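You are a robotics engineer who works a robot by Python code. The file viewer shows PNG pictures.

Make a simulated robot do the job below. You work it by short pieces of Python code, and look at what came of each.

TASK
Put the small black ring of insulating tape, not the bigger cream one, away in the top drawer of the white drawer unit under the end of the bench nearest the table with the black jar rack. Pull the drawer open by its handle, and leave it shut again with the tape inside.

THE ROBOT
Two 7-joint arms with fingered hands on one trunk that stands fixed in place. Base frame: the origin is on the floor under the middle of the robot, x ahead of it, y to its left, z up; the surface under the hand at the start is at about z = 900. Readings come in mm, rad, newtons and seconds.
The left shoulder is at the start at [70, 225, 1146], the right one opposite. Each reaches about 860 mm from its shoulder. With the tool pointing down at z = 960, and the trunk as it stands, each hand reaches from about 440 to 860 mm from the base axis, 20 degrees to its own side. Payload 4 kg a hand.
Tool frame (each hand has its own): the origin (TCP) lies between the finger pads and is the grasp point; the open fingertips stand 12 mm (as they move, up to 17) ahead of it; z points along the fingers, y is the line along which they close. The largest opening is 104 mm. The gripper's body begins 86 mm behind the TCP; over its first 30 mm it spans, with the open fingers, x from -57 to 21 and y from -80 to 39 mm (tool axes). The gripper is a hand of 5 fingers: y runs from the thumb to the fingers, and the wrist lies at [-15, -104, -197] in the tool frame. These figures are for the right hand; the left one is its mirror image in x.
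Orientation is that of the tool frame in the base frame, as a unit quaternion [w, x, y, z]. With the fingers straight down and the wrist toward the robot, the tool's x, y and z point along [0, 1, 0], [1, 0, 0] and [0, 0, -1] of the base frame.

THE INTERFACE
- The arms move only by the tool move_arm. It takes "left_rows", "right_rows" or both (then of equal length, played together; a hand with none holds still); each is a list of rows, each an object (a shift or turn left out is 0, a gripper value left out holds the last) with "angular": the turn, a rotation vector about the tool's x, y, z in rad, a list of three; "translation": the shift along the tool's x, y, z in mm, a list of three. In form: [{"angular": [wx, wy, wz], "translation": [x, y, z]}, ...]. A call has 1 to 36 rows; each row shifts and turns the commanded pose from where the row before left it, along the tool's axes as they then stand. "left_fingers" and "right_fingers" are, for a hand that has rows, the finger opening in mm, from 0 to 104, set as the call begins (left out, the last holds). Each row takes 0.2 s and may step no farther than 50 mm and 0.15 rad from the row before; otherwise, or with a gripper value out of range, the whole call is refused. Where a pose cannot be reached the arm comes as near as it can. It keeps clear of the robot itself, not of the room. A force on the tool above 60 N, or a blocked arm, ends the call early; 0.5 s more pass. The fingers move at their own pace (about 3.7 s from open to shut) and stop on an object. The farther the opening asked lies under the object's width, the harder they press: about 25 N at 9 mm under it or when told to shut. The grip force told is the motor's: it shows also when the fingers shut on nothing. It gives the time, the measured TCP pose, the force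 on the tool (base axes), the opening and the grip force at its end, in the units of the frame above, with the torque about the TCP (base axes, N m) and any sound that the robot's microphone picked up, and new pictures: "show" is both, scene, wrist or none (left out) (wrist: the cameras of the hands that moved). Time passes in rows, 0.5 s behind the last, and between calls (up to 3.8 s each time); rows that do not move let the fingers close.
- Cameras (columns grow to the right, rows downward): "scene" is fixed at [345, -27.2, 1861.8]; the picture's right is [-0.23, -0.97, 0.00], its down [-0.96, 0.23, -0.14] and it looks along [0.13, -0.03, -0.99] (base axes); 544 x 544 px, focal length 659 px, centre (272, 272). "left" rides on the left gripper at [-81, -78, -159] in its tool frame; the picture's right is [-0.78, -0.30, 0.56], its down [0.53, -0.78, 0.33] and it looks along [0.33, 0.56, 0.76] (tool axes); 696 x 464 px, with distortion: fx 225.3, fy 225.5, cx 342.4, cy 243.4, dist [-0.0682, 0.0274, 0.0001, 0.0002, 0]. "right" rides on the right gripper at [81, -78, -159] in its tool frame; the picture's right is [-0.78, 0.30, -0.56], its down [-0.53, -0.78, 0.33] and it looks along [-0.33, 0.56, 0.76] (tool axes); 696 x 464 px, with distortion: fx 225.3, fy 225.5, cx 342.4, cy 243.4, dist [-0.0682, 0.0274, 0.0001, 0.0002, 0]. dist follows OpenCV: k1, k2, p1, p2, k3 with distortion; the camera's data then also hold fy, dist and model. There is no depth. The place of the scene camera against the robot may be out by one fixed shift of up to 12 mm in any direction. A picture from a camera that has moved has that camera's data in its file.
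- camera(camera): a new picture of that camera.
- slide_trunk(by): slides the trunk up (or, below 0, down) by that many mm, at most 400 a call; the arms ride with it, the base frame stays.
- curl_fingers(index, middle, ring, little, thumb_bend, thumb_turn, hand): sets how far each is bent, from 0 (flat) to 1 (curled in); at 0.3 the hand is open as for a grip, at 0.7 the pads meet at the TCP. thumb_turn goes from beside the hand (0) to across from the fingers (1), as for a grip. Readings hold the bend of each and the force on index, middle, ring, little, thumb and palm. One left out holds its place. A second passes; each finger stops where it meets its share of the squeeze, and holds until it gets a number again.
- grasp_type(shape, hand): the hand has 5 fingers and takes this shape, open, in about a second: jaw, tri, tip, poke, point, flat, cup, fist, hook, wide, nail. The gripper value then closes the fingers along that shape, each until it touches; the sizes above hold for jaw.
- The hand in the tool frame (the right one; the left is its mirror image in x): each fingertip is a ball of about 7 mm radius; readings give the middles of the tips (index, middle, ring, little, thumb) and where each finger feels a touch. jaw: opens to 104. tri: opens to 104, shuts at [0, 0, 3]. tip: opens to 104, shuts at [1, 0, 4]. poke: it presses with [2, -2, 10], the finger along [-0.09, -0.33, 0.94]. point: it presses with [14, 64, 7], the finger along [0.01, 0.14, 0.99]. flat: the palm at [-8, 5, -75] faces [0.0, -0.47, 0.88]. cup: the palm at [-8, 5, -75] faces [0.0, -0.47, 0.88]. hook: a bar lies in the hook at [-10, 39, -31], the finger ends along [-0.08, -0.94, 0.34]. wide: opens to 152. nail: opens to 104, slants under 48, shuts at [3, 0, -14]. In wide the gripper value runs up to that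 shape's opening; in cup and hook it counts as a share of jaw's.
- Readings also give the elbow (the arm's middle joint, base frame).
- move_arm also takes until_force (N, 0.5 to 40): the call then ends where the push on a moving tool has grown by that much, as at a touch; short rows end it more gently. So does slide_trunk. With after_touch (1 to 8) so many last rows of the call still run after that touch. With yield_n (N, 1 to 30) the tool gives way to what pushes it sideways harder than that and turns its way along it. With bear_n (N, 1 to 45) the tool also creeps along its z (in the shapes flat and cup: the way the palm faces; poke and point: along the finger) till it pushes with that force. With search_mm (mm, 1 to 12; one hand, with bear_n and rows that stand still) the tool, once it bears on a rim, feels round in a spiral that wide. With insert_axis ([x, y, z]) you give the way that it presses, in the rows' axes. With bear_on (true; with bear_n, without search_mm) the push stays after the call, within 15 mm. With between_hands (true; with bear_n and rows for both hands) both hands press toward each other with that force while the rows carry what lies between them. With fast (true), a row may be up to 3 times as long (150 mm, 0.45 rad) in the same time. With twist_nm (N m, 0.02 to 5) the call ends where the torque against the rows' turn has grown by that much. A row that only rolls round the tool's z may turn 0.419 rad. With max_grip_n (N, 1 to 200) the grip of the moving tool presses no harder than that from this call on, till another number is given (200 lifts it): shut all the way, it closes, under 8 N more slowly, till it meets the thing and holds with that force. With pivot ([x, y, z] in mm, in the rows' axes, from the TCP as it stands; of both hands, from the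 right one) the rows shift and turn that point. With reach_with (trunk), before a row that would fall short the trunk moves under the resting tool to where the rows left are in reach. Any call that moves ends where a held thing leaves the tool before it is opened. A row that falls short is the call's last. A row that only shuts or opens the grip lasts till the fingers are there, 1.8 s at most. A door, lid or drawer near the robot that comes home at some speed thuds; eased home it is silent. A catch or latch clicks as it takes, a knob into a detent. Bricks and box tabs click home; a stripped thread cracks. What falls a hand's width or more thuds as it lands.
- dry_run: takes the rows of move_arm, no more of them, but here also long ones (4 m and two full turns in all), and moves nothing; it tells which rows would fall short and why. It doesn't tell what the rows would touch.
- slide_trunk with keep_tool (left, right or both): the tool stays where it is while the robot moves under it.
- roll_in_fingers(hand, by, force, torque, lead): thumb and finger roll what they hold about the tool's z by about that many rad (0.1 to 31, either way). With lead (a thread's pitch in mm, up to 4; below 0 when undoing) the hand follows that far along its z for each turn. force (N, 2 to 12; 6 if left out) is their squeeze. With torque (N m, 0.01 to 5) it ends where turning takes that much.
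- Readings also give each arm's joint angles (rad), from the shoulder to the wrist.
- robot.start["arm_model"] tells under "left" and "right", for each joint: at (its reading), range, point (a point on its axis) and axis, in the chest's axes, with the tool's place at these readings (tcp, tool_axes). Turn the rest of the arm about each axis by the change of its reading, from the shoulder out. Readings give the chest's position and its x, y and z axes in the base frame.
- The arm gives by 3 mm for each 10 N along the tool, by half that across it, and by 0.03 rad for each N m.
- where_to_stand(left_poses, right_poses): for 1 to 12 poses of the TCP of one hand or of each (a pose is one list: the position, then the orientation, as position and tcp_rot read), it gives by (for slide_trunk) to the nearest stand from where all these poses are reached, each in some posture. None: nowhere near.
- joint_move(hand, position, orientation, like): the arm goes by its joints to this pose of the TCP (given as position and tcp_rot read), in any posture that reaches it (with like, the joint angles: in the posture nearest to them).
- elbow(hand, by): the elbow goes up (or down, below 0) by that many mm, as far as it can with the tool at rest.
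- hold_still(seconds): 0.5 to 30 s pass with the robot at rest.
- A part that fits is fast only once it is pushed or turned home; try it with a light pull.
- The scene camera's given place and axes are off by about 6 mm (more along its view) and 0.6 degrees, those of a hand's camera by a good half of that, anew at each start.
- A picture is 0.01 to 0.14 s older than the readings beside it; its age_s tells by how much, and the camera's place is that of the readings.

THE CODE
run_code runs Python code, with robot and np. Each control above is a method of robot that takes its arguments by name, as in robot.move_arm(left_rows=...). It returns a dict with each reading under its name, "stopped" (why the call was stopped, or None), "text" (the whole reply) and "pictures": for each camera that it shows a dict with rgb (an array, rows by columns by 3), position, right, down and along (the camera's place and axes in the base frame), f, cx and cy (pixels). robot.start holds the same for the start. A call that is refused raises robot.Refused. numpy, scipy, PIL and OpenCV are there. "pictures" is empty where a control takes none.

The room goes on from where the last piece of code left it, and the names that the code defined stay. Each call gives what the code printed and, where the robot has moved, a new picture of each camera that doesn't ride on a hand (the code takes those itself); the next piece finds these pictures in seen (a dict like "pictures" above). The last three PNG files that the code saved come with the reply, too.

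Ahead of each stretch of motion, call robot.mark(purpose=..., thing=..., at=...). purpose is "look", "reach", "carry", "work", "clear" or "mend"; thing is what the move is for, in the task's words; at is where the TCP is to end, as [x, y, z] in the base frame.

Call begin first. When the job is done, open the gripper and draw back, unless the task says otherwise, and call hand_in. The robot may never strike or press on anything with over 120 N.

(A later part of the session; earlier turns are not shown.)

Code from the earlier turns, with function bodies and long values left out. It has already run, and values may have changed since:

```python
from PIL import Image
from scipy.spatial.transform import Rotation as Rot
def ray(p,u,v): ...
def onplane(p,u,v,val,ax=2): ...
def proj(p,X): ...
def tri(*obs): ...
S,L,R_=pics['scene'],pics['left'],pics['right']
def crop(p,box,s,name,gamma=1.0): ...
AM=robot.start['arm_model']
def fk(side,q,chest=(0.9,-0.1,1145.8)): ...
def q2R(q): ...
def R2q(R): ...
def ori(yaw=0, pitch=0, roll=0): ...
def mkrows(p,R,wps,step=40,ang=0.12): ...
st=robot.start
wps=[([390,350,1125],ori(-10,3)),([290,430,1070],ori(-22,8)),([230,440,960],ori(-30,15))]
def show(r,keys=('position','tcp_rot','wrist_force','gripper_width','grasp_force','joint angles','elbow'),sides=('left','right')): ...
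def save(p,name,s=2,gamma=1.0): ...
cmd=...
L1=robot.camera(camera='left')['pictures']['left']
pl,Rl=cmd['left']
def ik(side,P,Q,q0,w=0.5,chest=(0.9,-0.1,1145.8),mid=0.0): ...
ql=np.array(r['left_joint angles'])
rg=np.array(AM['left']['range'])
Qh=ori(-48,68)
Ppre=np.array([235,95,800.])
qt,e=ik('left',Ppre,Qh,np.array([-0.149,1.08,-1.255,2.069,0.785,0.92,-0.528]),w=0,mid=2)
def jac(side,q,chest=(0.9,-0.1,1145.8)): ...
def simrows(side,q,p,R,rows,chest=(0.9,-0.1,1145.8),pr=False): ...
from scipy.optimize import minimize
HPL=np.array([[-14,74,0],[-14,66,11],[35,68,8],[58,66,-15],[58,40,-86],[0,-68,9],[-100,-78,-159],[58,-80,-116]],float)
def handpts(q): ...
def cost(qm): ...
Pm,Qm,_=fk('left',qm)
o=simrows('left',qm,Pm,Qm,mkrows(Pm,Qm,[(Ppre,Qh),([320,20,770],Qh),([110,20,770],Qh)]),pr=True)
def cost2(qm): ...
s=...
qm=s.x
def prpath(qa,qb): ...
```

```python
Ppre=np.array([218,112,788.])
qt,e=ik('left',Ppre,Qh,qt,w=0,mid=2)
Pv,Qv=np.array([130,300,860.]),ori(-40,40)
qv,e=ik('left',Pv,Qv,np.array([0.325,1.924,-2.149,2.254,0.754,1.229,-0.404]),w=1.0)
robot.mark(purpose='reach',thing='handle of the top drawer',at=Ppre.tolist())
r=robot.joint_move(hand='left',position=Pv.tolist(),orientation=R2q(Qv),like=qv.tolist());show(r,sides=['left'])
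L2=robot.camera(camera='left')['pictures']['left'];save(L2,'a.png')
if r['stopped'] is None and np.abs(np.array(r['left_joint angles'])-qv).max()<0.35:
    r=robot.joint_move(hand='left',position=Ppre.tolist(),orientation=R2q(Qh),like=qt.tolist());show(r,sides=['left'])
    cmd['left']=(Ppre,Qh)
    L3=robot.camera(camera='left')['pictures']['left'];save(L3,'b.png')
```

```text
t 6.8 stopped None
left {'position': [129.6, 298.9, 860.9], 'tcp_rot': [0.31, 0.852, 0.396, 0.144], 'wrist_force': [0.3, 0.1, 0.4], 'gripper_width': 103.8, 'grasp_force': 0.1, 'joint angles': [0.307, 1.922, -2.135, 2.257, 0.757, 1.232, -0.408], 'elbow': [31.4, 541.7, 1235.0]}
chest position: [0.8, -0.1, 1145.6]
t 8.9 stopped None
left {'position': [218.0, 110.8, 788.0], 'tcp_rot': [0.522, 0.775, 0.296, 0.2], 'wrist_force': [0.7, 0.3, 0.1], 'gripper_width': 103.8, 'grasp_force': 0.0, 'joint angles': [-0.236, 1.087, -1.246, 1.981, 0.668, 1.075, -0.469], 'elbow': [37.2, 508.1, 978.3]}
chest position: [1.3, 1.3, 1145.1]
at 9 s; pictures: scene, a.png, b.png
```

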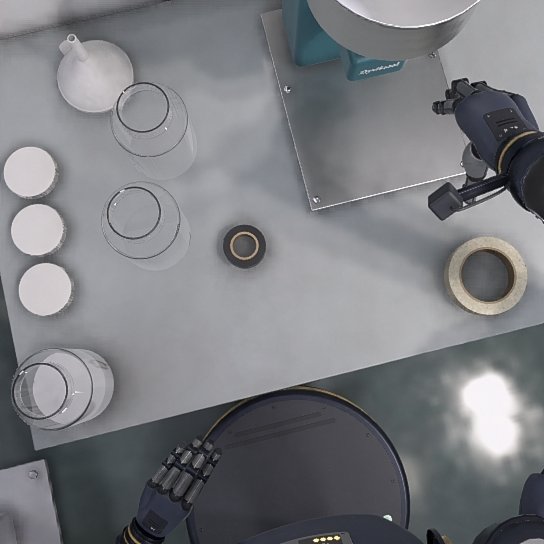

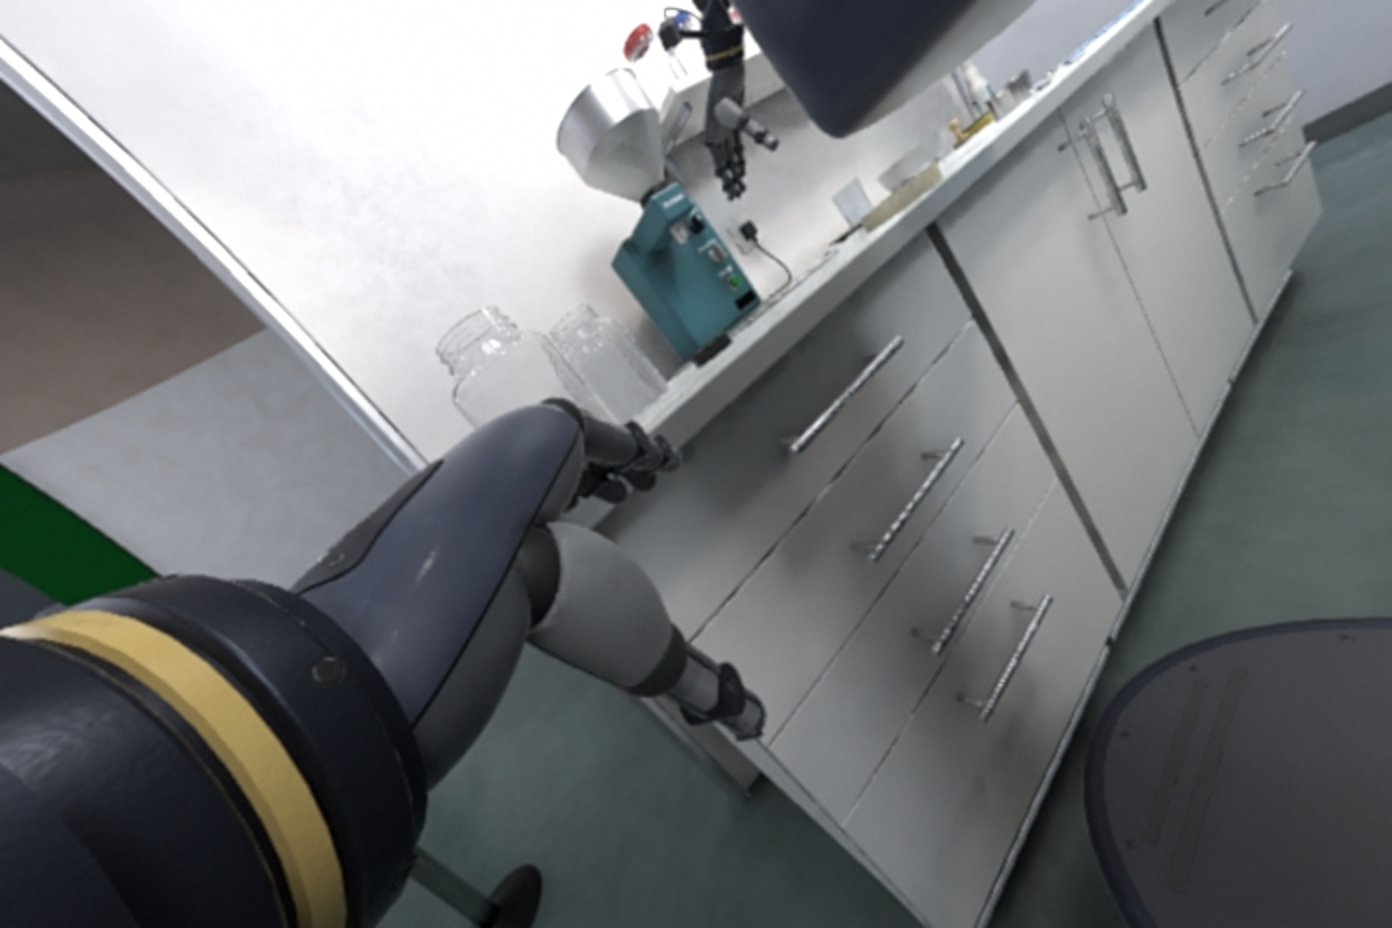

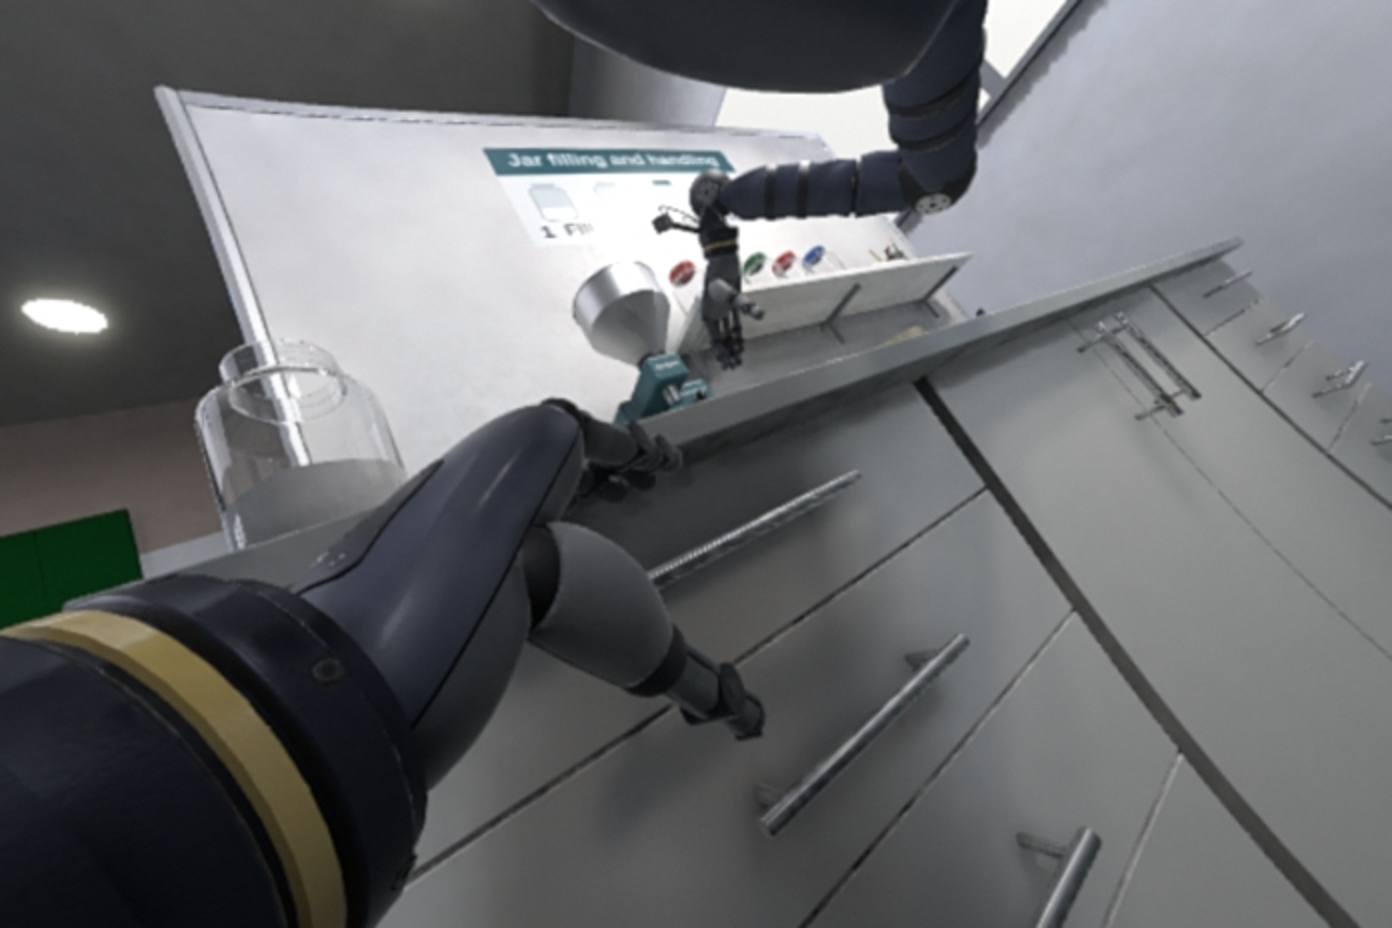

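```python
def c1(x,y): return (440+x/6-0.5,20+y/6-0.5)
def h(x,y): return (x/2-0.5,y/2-0.5)
F=dict(
 h1R=[(L1,*c1(719,268)),(L2,*h(901,340)),(L3,*h(858,474))],
 h1L=[(L1,*c1(354,772)),(L2,*h(794,451))],
 h2R=[(L1,*c1(715,680)),(L2,*h(960,440)),(L3,*h(965,638))],
 h2L=[(L1,*c1(432,1097)),(L2,*h(873,559)),(L3,*h(767,828))],
 h3R=[(L1,*c1(716,958)),(L2,*h(1010,530)),(L3,*h(1091,833))],
 p2R=[(L1,*c1(554,731)),(L2,*h(922,455)),(L3,*h(908,657))],
 p2L=[(L1,*c1(338,1047)),(L2,*h(853,547)),(L3,*h(759,793))],
 p3R=[(L1,*c1(585,989)),(L2,*h(975,539)),(L3,*h(1020,839))],
 p1L=[(L1,*c1(248,735)),(L2,*h(781,444))],
 g1R=[(L1,*c1(874,120)),(L2,*h(972,319)),(L3,*h(986,488))],
 g2R=[(L1,*c1(836,497)),(L2,*h(1017,401)),(L3,*h(1073,609))],
 g3R=[(L1,*c1(817,762)),(L2,*h(1058,479)),(L3,*h(1179,751))])
for k,v in F.items(): print(k,*tri(*v))
print('g1L',tri((L1,370+368/6-.5,170+512/6-.5),(L2,*h(690,642))))
print('g2L',tri((L1,370+505/6-.5,170+695/6-.5),(L2,*h(770,746))))
print('chest corner',onplane(L2,*h(838,137),100,1),onplane(L2,*h(838,137),150,1),onplane(L3,*h(820,92),170,0),onplane(L3,*h(820,92),150,0))
print('bench under',onplane(L3,*h(800,408),306,0),onplane(L3,*h(800,366),306,0))
crop(L3,(310,200,470,320),8,'a.png',0.8)
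```

```text
h1R [296.224 -89.165 798.323] [0.6, 1.6, 2.1]
h1L [296.359 108.72  800.199] [0.3, 0.3]
h2R [296.504 -87.138 656.5  ] [0.8, 2.4, 1.7]
h2L [296.887 109.178 655.927] [0.8, 2.4, 2.6]
h3R [297.75 -84.4  515.38] [0.5, 1.6, 1.1]
p2R [334.95  -64.497 658.029] [0.9, 2.3, 1.4]
p2L [337.431  92.268 654.621] [0.3, 1.0, 1.2]
p3R [334.101 -62.585 516.574] [1.4, 3.2, 1.9]
p1L [335.099  91.095 800.585] [1.2, 1.2]
g1R [ 332.603 -273.251  728.139] [0.9, 3.6, 3.0]
g2R [ 330.916 -268.681  590.294] [1.9, 4.1, 2.4]
g3R [ 333.185 -269.899  447.011] [1.4, 4.0, 3.1]
g1L (array([339.681, 298.967, 725.613]), [6.1, 6.1])
g2L (array([336.017, 305.826, 586.862]), [0.1, 0.1])
chest corner [112.912 100.    968.813] [ 79.762 150.    961.18 ] [ 170.    -151.737 1055.823] [ 150.     -99.397 1012.517]
bench under [306.    -83.715 869.533] [ 306.    -112.682  906.582]
at 9 s; pictures: a.png
```

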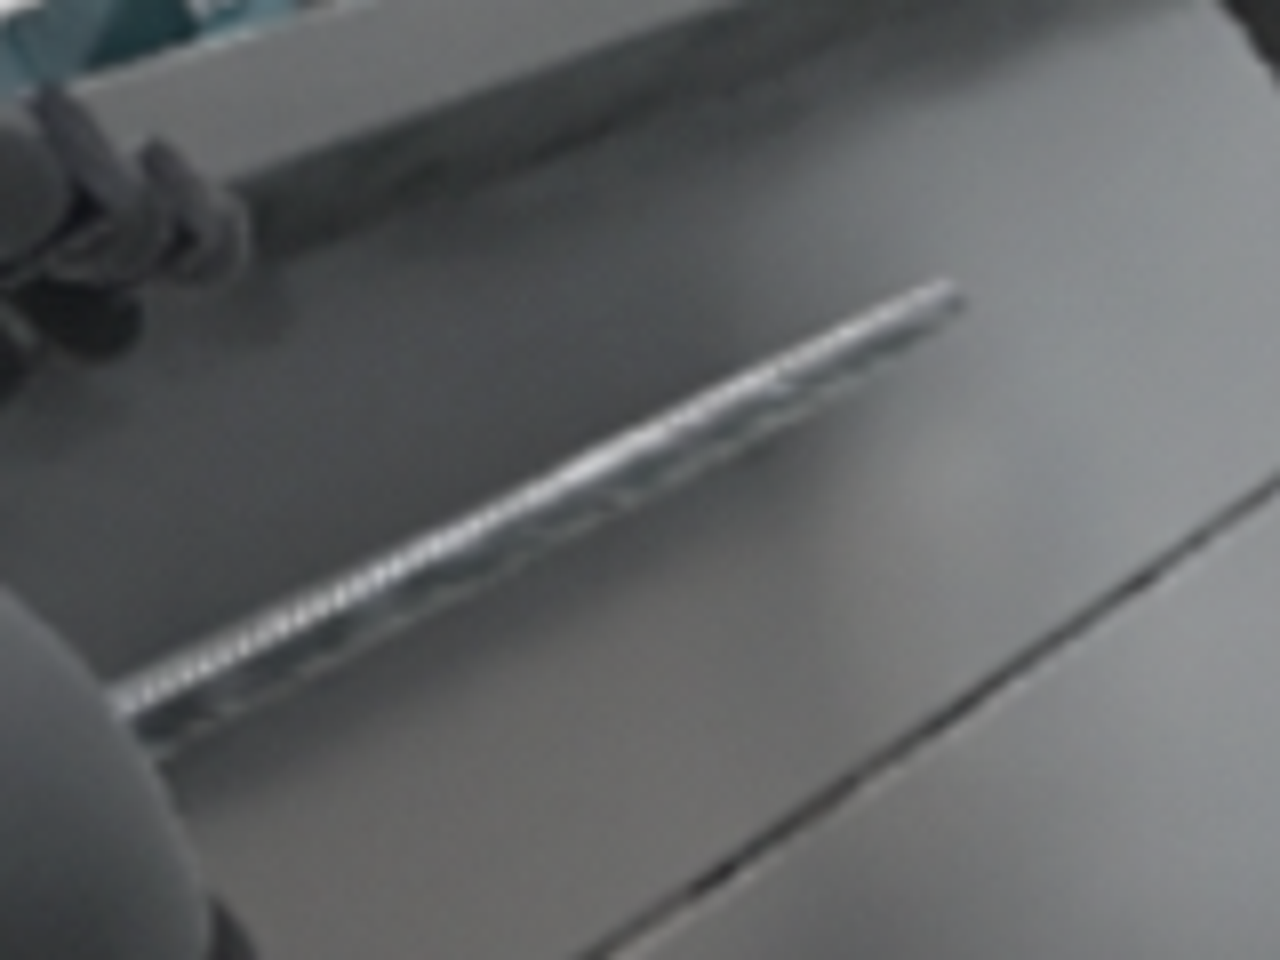

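```python
from PIL import ImageDraw
def tips(r,s): return np.array(r[f'{s}_position'])+np.array(r[f'{s}_fingertips'])@q2R(r[f'{s}_tcp_rot']).T
def overlay(p,pts,box,s,name,gamma=0.7,rad=7):
    crop(p,box,s,name,gamma);im=Image.open(name);d=ImageDraw.Draw(im)
    for X in pts:
        u,v=proj(p,X);x=(u+.5-box[0])*s;y=(v+.5-box[1])*s;rr=rad*p['f']/((np.array(X)-p['position'])@p['along'])*s
        d.ellipse([x-rr,y-rr,x+rr,y+rr],outline=(255,0,0))
    im.save(name)
S3=seen['scene']
overlay(L3,tips(r,'left'),(270,190,430,390),6,'a.png')
overlay(S3,tips(r,'left'),(130,410,260,520),8,'b.png')
overlay(S3,tips(r,'right'),(410,60,520,200),8,'c.png')
print(onplane(L2,*h(800,294),900),onplane(L3,*h(800,366),900))
```

```text
[ 417.549 -127.828  900.   ] [292.794 -97.716 900.   ]
at 9 s; pictures: a.png, b.png, c.png
```

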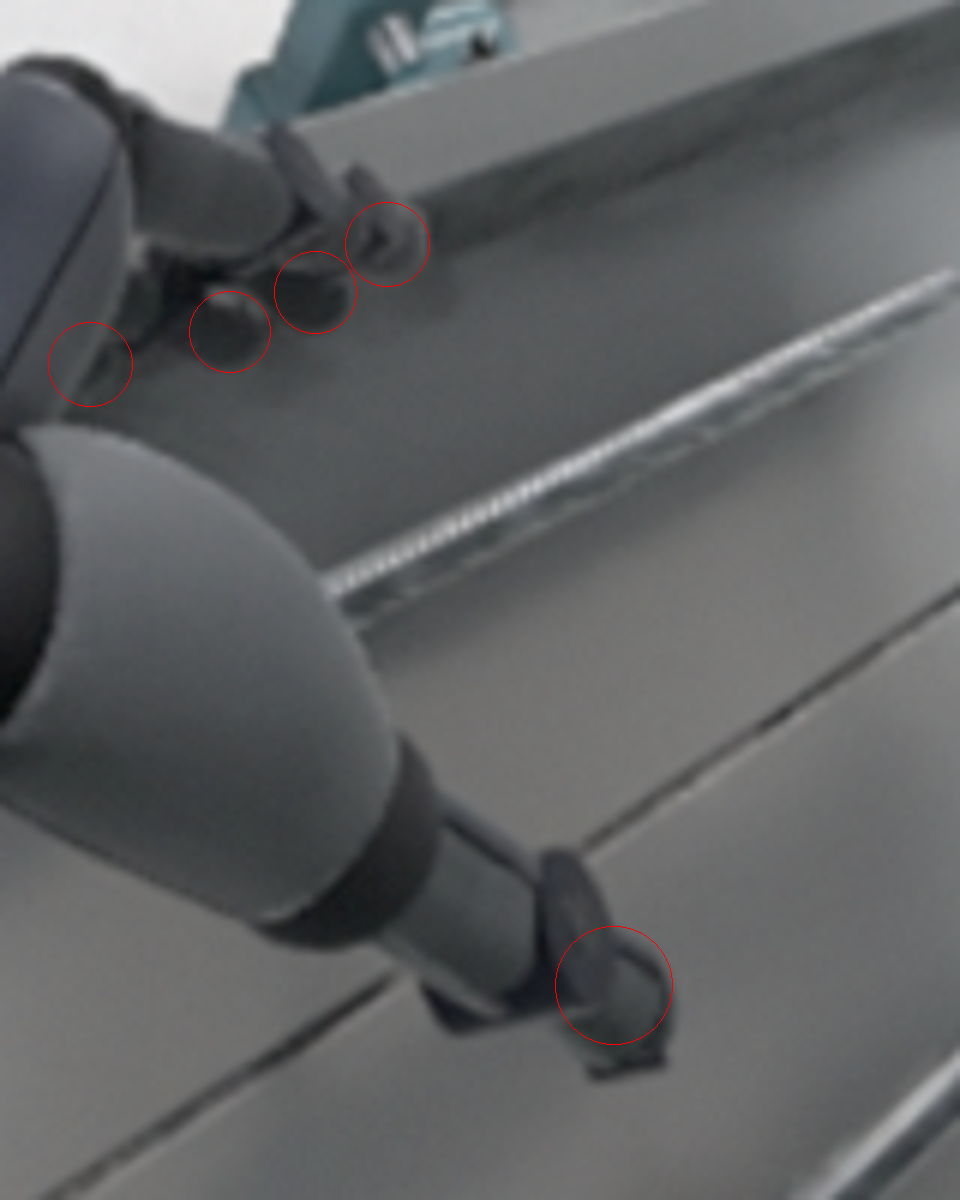

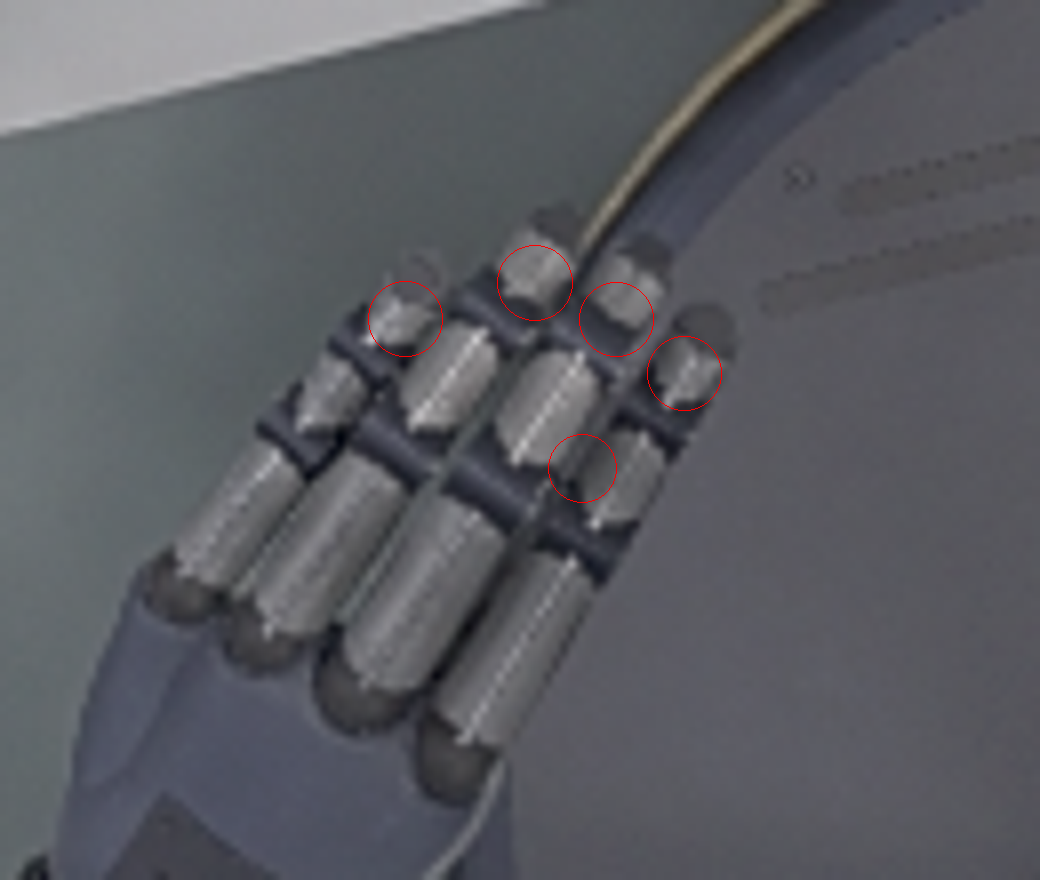

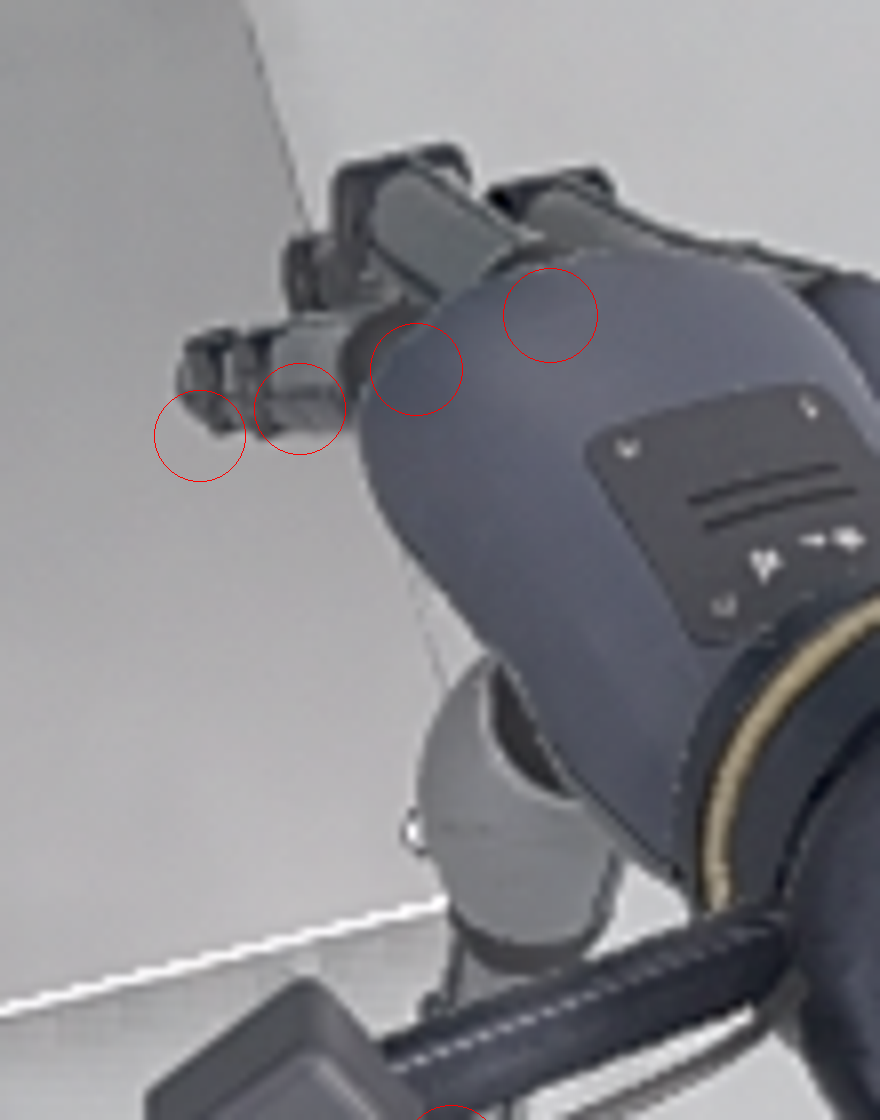

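```python
for yaw,pit in [(-25,75),(-30,75),(-35,75),(-35,80)]:
    Q=ori(yaw,pit)
    rows=mkrows(*cmd['left'],[([262,50,799],Q),([300,25,799],Q),([80,25,799],Q)],20,0.14)
    print(yaw,pit,len(rows),robot.dry_run(left_rows=rows)['text'].split('\n')[0][:200])
```

```text
-25 75 18 left hand would fall short: row 17, 18 (row 17: the arm would meet the robot's body; short by 17.0 mm and 0.0 rad; no clear posture reaches the last pose from here; it does with the tool turned by [-0
-30 75 18 every row is in reach
-35 75 18 every row is in reach
-35 80 18 every row is in reach
at 9 s; pictures: scene
```

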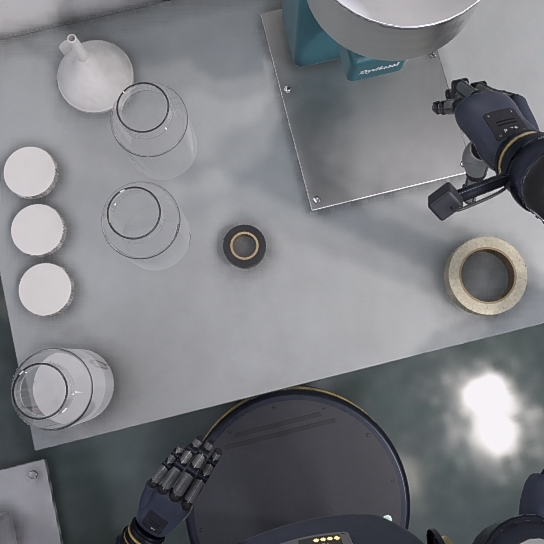

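```python
def go(side,wps,step=40,ang=0.12,extra=0,**kw):
    rows=mkrows(*cmd[side],wps,step,ang)+[{'translation':[0,0,0]}]*extra
    r=robot.move_arm(**{f'{side}_rows':rows},**kw)
    if r['stopped'] is None: cmd[side]=(np.array(wps[-1][0],float),wps[-1][1])
    else: cmd[side]=(np.array(r[f'{side}_position']),q2R(r[f'{side}_tcp_rot']))
    show(r,sides=[side]);print('ff',r[f'{side}_finger forces'])
    return r
Qg=ori(-30,77)
robot.mark(purpose='reach',thing='handle of the top drawer',at=[301,25,799])
r=go('left',[([262,45,799],Qg),([301,25,799],Qg)],step=9,left_fingers=40,show='wrist')
L4=r['pictures']['left'];print(tips(r,'left'))
overlay(L4,list(tips(r,'left'))+[[297,y,799] for y in (-88,-40,0,25)],(250,170,500,380),5,'a.png')
```

```text
t 12.2 stopped None
left {'position': [301.2, 25.8, 798.1], 'tcp_rot': [0.538, 0.678, 0.392, 0.311], 'wrist_force': [-0.1, 0.8, -0.3], 'gripper_width': 39.2, 'grasp_force': 0.1, 'joint angles': [-0.225, 0.639, -1.122, 1.864, 0.782, 1.028, -0.742], 'elbow': [18.1, 408.1, 874.3]}
chest position: [1.1, 1.2, 1145.1]
ff [0.1, 0.1, 0.0, 0.0, 0.0, 0.1]
[[306.96   15.216 823.634]
 [315.553  30.231 823.438]
 [320.207  45.783 825.949]
 [318.703  65.113 829.633]
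 [297.938  28.022 770.677]]
at 12 s; pictures: scene, a.png
```

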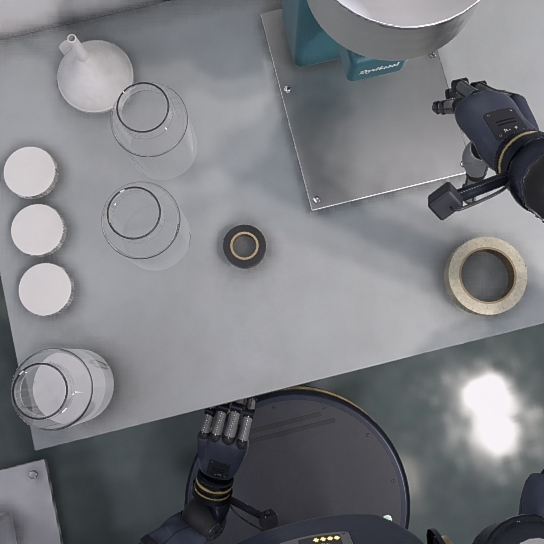

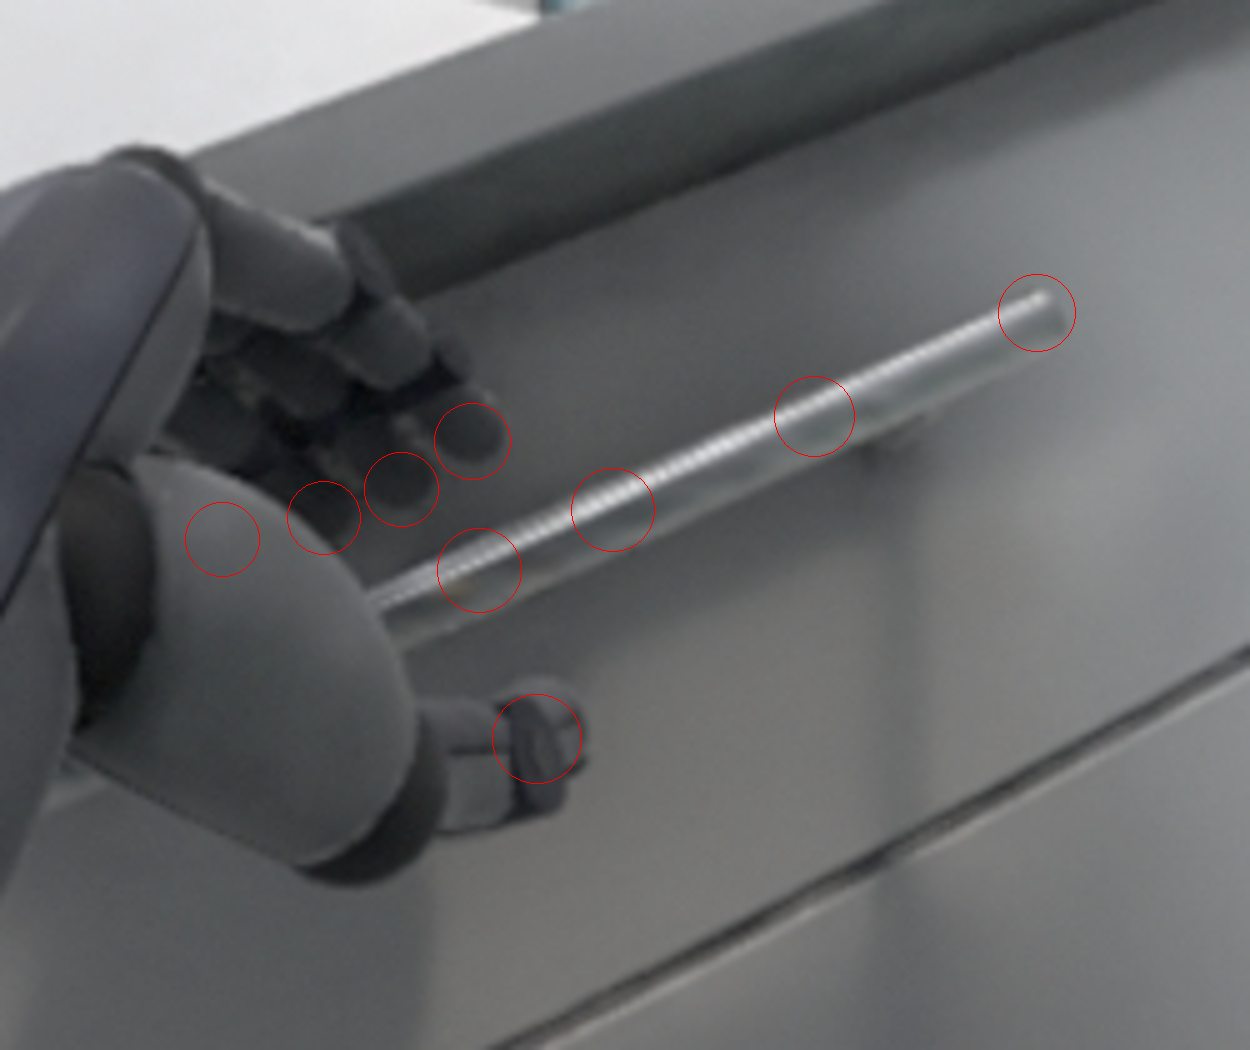

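```python
r=go('left',[([304,25,799],Qg)],step=1,extra=5,left_fingers=0,show='wrist')
print(r['text']);print(tips(r,'left'))
overlay(r['pictures']['left'],list(tips(r,'left')),(250,170,500,380),5,'a.png')
```

```text
t 15.3 stopped None
left {'position': [305.3, 26.0, 795.1], 'tcp_rot': [0.538, 0.678, 0.393, 0.311], 'wrist_force': [0.6, 2.4, -4.0], 'gripper_width': 2.0, 'grasp_force': 24.6, 'joint angles': [-0.218, 0.634, -1.119, 1.854, 0.785, 1.026, -0.735], 'elbow': [20.5, 405.7, 873.6]}
chest position: [1.2, 0.4, 1144.0]
ff [12.6, 1.7, 0.1, 0.0, 23.1, 0.0]
time: 15.3
left_position: [305.3, 26.0, 795.1]
left_tcp_rot: [0.538, 0.678, 0.393, 0.311]
left_wrist_force: [0.6, 2.4, -4.0]
left_mean force: [0.48, 2.14, -3.72]
left_wrist_torque: [-0.12, -0.02, 0.03]
left_gripper_width: 2.0
left_grasp_force: 24.6
left_shape: jaw
left_bend: [0.68, 0.72, 0.71, 0.71, 0.68, 1.0]
left_finger forces: [12.6, 1.7, 0.1, 0.0, 23.1, 0.0]
left_fingertips: [[-5.2, 9.7, 3.8], [9.7, 1.6, 1.0], [27.5, 2.8, 1.5], [42.8, 3.4, -12.0], [0.4, -7.7, 2.1]]
left_touch: [[-8.0, 6.5, 0.8], [7.6, 1.0, -3.6], -, -, [-1.0, -4.6, -4.1]]
left_joint angles: [-0.218, 0.634, -1.119, 1.854, 0.785, 1.026, -0.735]
left_elbow: [20.5, 405.7, 873.6]
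right_position: [534.1, -297.8, 1089.0]
right_tcp_rot: [0.0, 0.706, 0.708, 0.0]
right_wrist_force: [-0.6, 0.6, -0.1]
right_mean force: [0.21, -0.17, 0.14]
right_wrist_torque: [0.02, 0.02, 0.01]
right_gripper_width: 103.4
right_grasp_force: 0.0
right_shape: jaw
right_bend: [0.3, 0.3, 0.3, 0.3, 0.3, 0.97]
right_finger forces: [0.0, 0.0, 0.1, 0.1, 0.0, 0.1]
right_fingertips: [[5.9, 58.2, 2.9], [-10.6, 59.0, 3.9], [-27.9, 59.4, -0.7], [-42.6, 56.9, -19.0], [-0.2, -59.2, 2.1]]
right_joint angles: [1.25, 0.977, -0.667, 1.936, -2.014, 1.759, -2.459]
right_elbow: [256.0, -493.0, 1097.2]
left joints allow a turn about the tool's z of: [2.618, -2.618]
trunk travel left (down, up): [-641.0, 299.0]
chest position: [1.2, 0.4, 1144.0]
chest axes: [[1.0, 0.0, -0.0009], [0.0, 1.0, -0.0004], [0.0009, 0.0004, 1.0]]
[[307.843  18.556 803.685]
 [311.29   33.748 796.419]
 [320.811  48.808 797.453]
 [317.148  68.557 801.096]
 [305.746  26.195 787.124]]
at 15 s; pictures: scene, a.png
```

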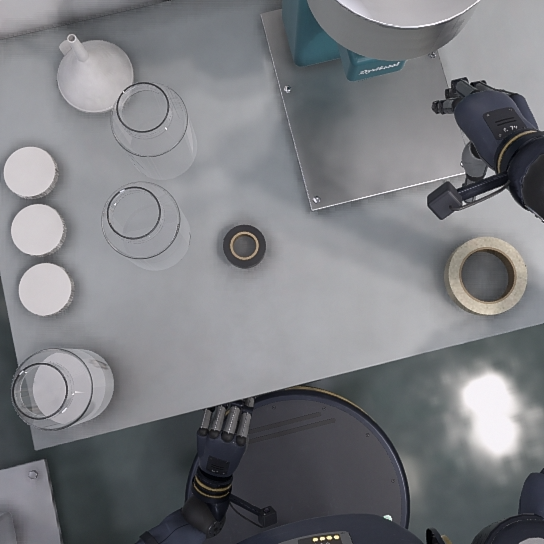

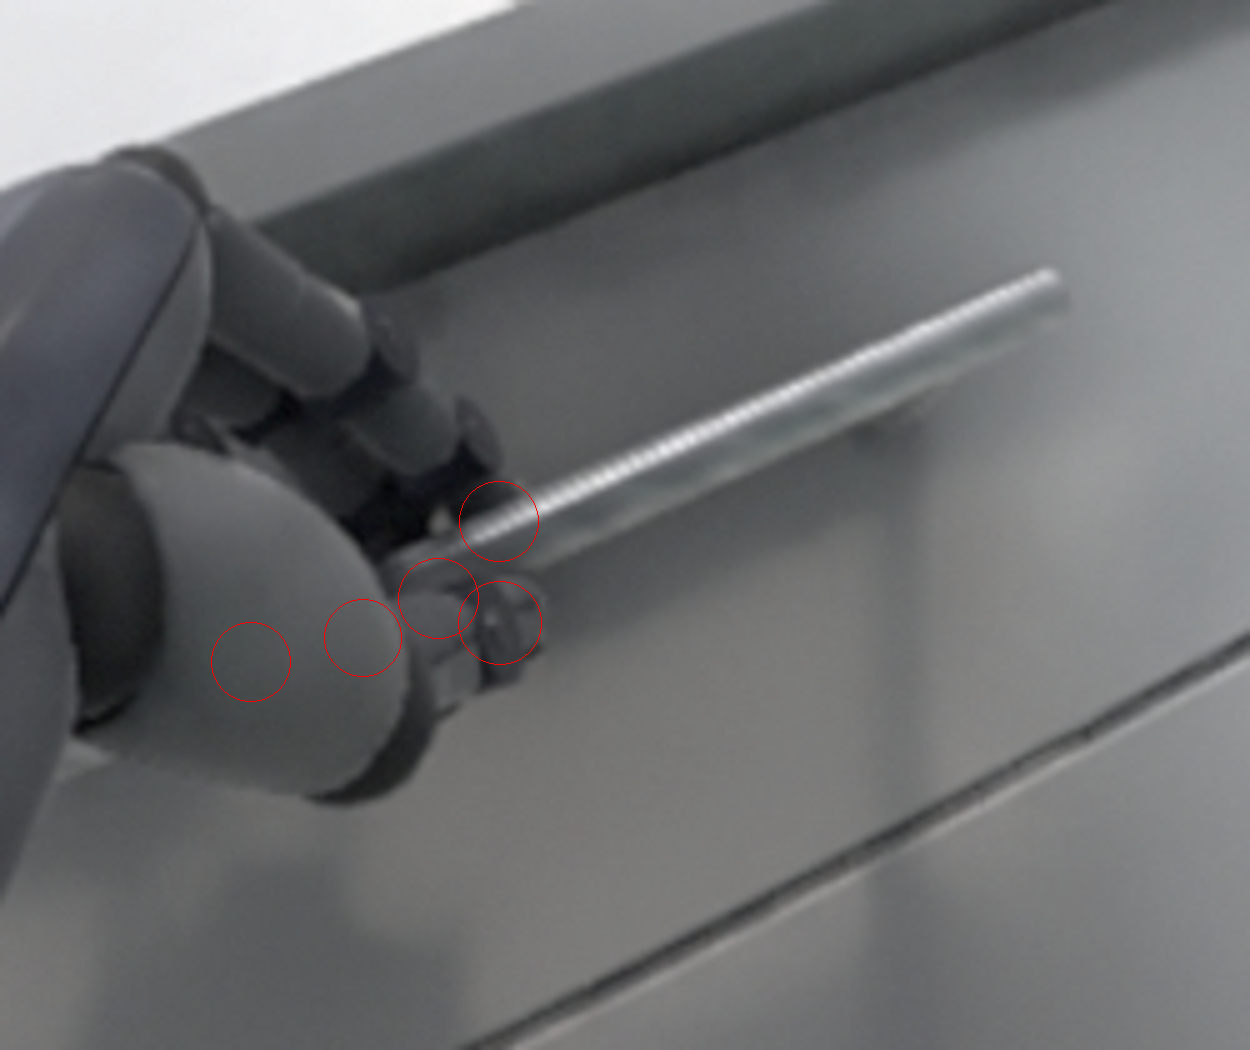

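```python
def ease(P0,P1,Q,n):
    P0=np.array(P0,float);P1=np.array(P1,float)
    return [(P0+(P1-P0)*(1-np.cos(np.pi*(i+1)/n))/2,Q) for i in range(n)]
robot.mark(purpose='work',thing='top drawer',at=[115,25,797])
r=go('left',[([280,25.5,797],Qg)],step=5,until_force=35)
if r['stopped'] is None and abs(r['left_wrist_force'][0])<25:
    r=go('left',ease(cmd['left'][0],[115,25.5,797],Qg,16),show='wrist')
    save(r['pictures']['left'],'a.png')
print(tips(r,'left'))
```

```text
t 16.8 stopped None
left {'position': [283.4, 26.7, 794.7], 'tcp_rot': [0.538, 0.677, 0.395, 0.311], 'wrist_force': [1.6, 3.1, -2.7], 'gripper_width': 1.1, 'grasp_force': 24.6, 'joint angles': [-0.246, 0.644, -1.155, 1.855, 0.768, 1.075, -0.759], 'elbow': [10.6, 410.8, 879.0]}
chest position: [2.0, 0.3, 1145.7]
ff [11.5, 2.9, 0.0, 0.0, 21.5, 0.1]
t 20.3 stopped None
left {'position': [119.1, 27.6, 795.2], 'tcp_rot': [0.539, 0.676, 0.395, 0.311], 'wrist_force': [4.0, 3.8, -5.1], 'gripper_width': 2.0, 'grasp_force': 24.8, 'joint angles': [-0.511, 0.646, -1.311, 1.77, 0.539, 1.36, -0.874], 'elbow': [-60.0, 407.6, 900.7]}
chest position: [1.8, 0.3, 1145.9]
ff [15.2, 0.1, 0.0, 0.0, 23.6, 0.0]
[[120.126  18.086 802.567]
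 [124.018  37.802 794.908]
 [134.528  50.476 797.442]
 [130.793  70.228 800.992]
 [118.988  29.581 788.768]]
at 20 s; pictures: scene, a.png
```

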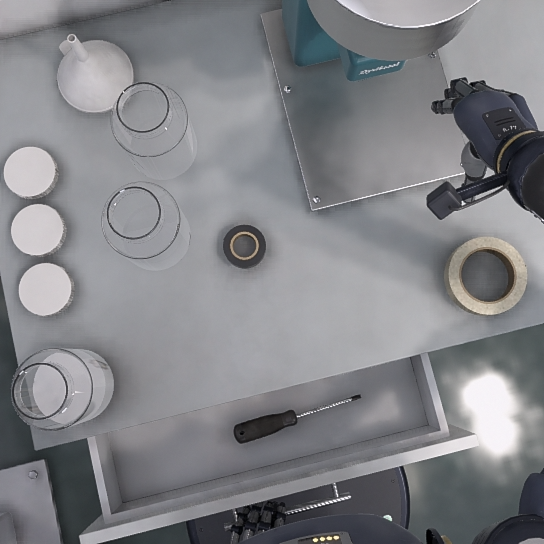

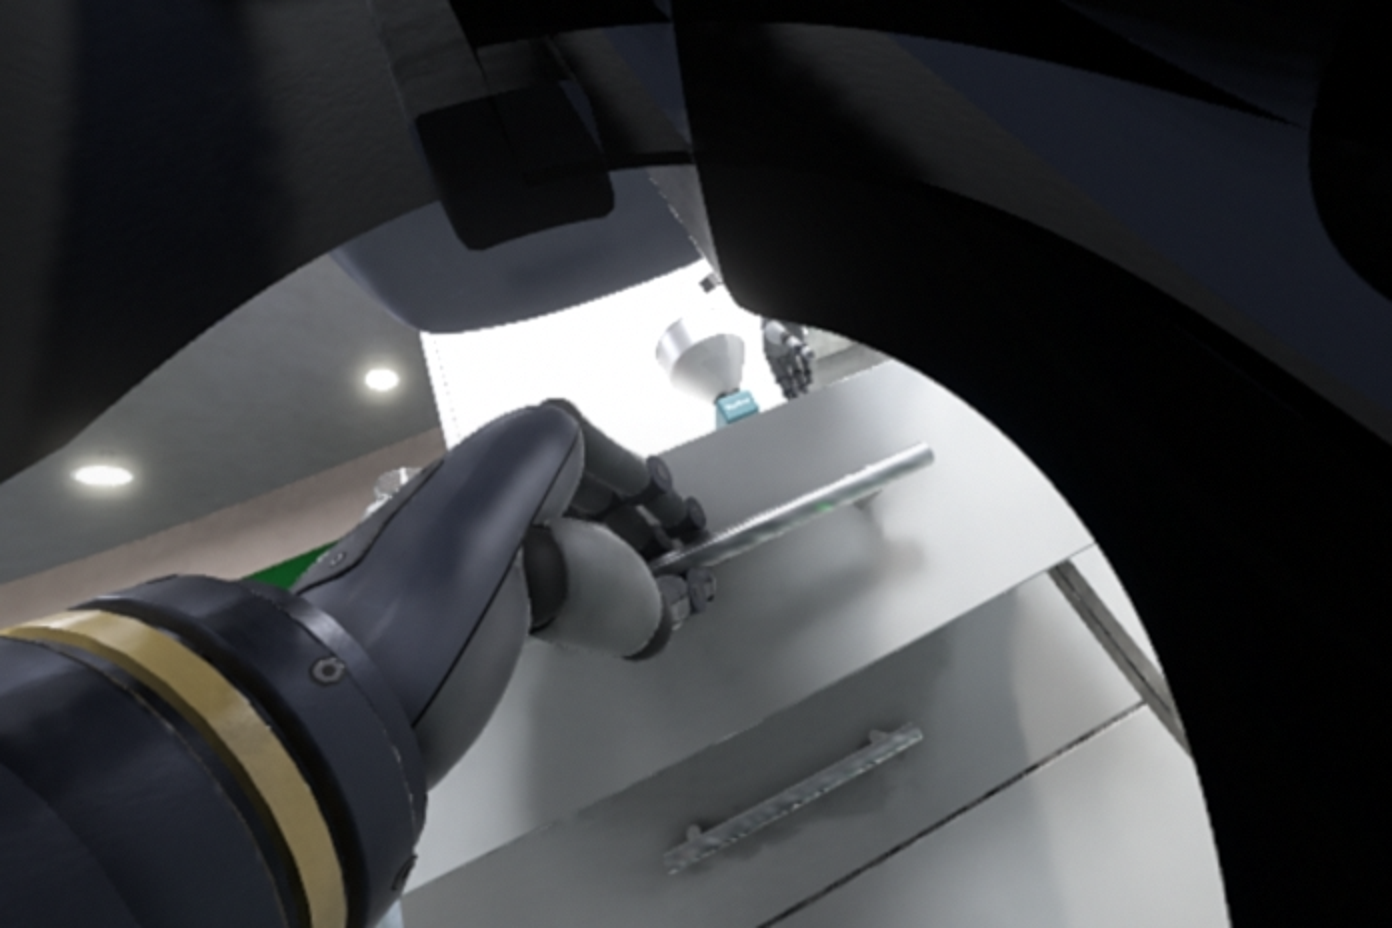

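```python
print(r['left_wrist_torque'],r['pictures']['left']['position'])
def cal(p):
    p=dict(p);p['cx']=p['cx']+2.5;p['cy']=p['cy']-5.9;return p
S4=cal(robot.camera(camera='scene')['pictures']['scene'])
crop(S4,(70,330,490,544),3,'a.png',0.8)
crop(S4,(214,216,274,276),12,'b.png',0.8)
for n,(u,v,z) in dict(frontTopR=(477,433,867),frontTopRo=(478,446,867),boxInR=(441,431,845),boxInL=(110,517,845),floorR=(428,425,745),floorL=(121,502,745),sdL=(234,433,755),sdTip=(361,397,748),sdH=(296,416,755),bar=(350,497,799),tape=(244.3,245.3,919),edge=(272,391,900)).items():
    print(n,onplane(S4,u,v,z).round(1))
print('tape',tri((S4,244.3,245.3),(L,553,235.5),(L1,416.5,65.5)),tri((L,553,235.5),(L1,416.5,65.5)))
print('jar1',tri((S4,134,212.5),(L,427.5,217)))
print('hopper',[onplane(S4,*uv,z).round() for uv,z in [((400,27),1350),((390,59),1300),((375,76),1150)]])
```

```text
[-0.25, 0.02, 0.12] [-71.6  40.6 754.8]
frontTopR [ 167.7 -290.9  867. ]
frontTopRo [ 149.4 -287.2  867. ]
boxInR [ 179.3 -244.9  845. ]
boxInL [174.7 264.2 845. ]
floorR [ 177.4 -248.   745. ]
floorL [176.7 270.7 745. ]
sdL [241.2  66.1 755. ]
sdTip [ 247.8 -151.4  748. ]
sdH [243.8 -39.1 755. ]
bar [108.6 -90.7 799. ]
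tape [511.6 -22.4 919. ]
edge [299.2 -12.5 900. ]
tape (array([510.629, -24.466, 917.77 ]), [2.3, 1.0, 2.0]) (array([510.851, -26.386, 916.63 ]), [0.8, 0.8])
jar1 (array([ 556.284,   97.544, 1064.68 ]), [2.6, 2.6])
hopper [array([ 583., -191., 1350.]), array([ 579., -191., 1300.]), array([ 626., -212., 1150.])]
at 20 s; pictures: a.png, b.png
```

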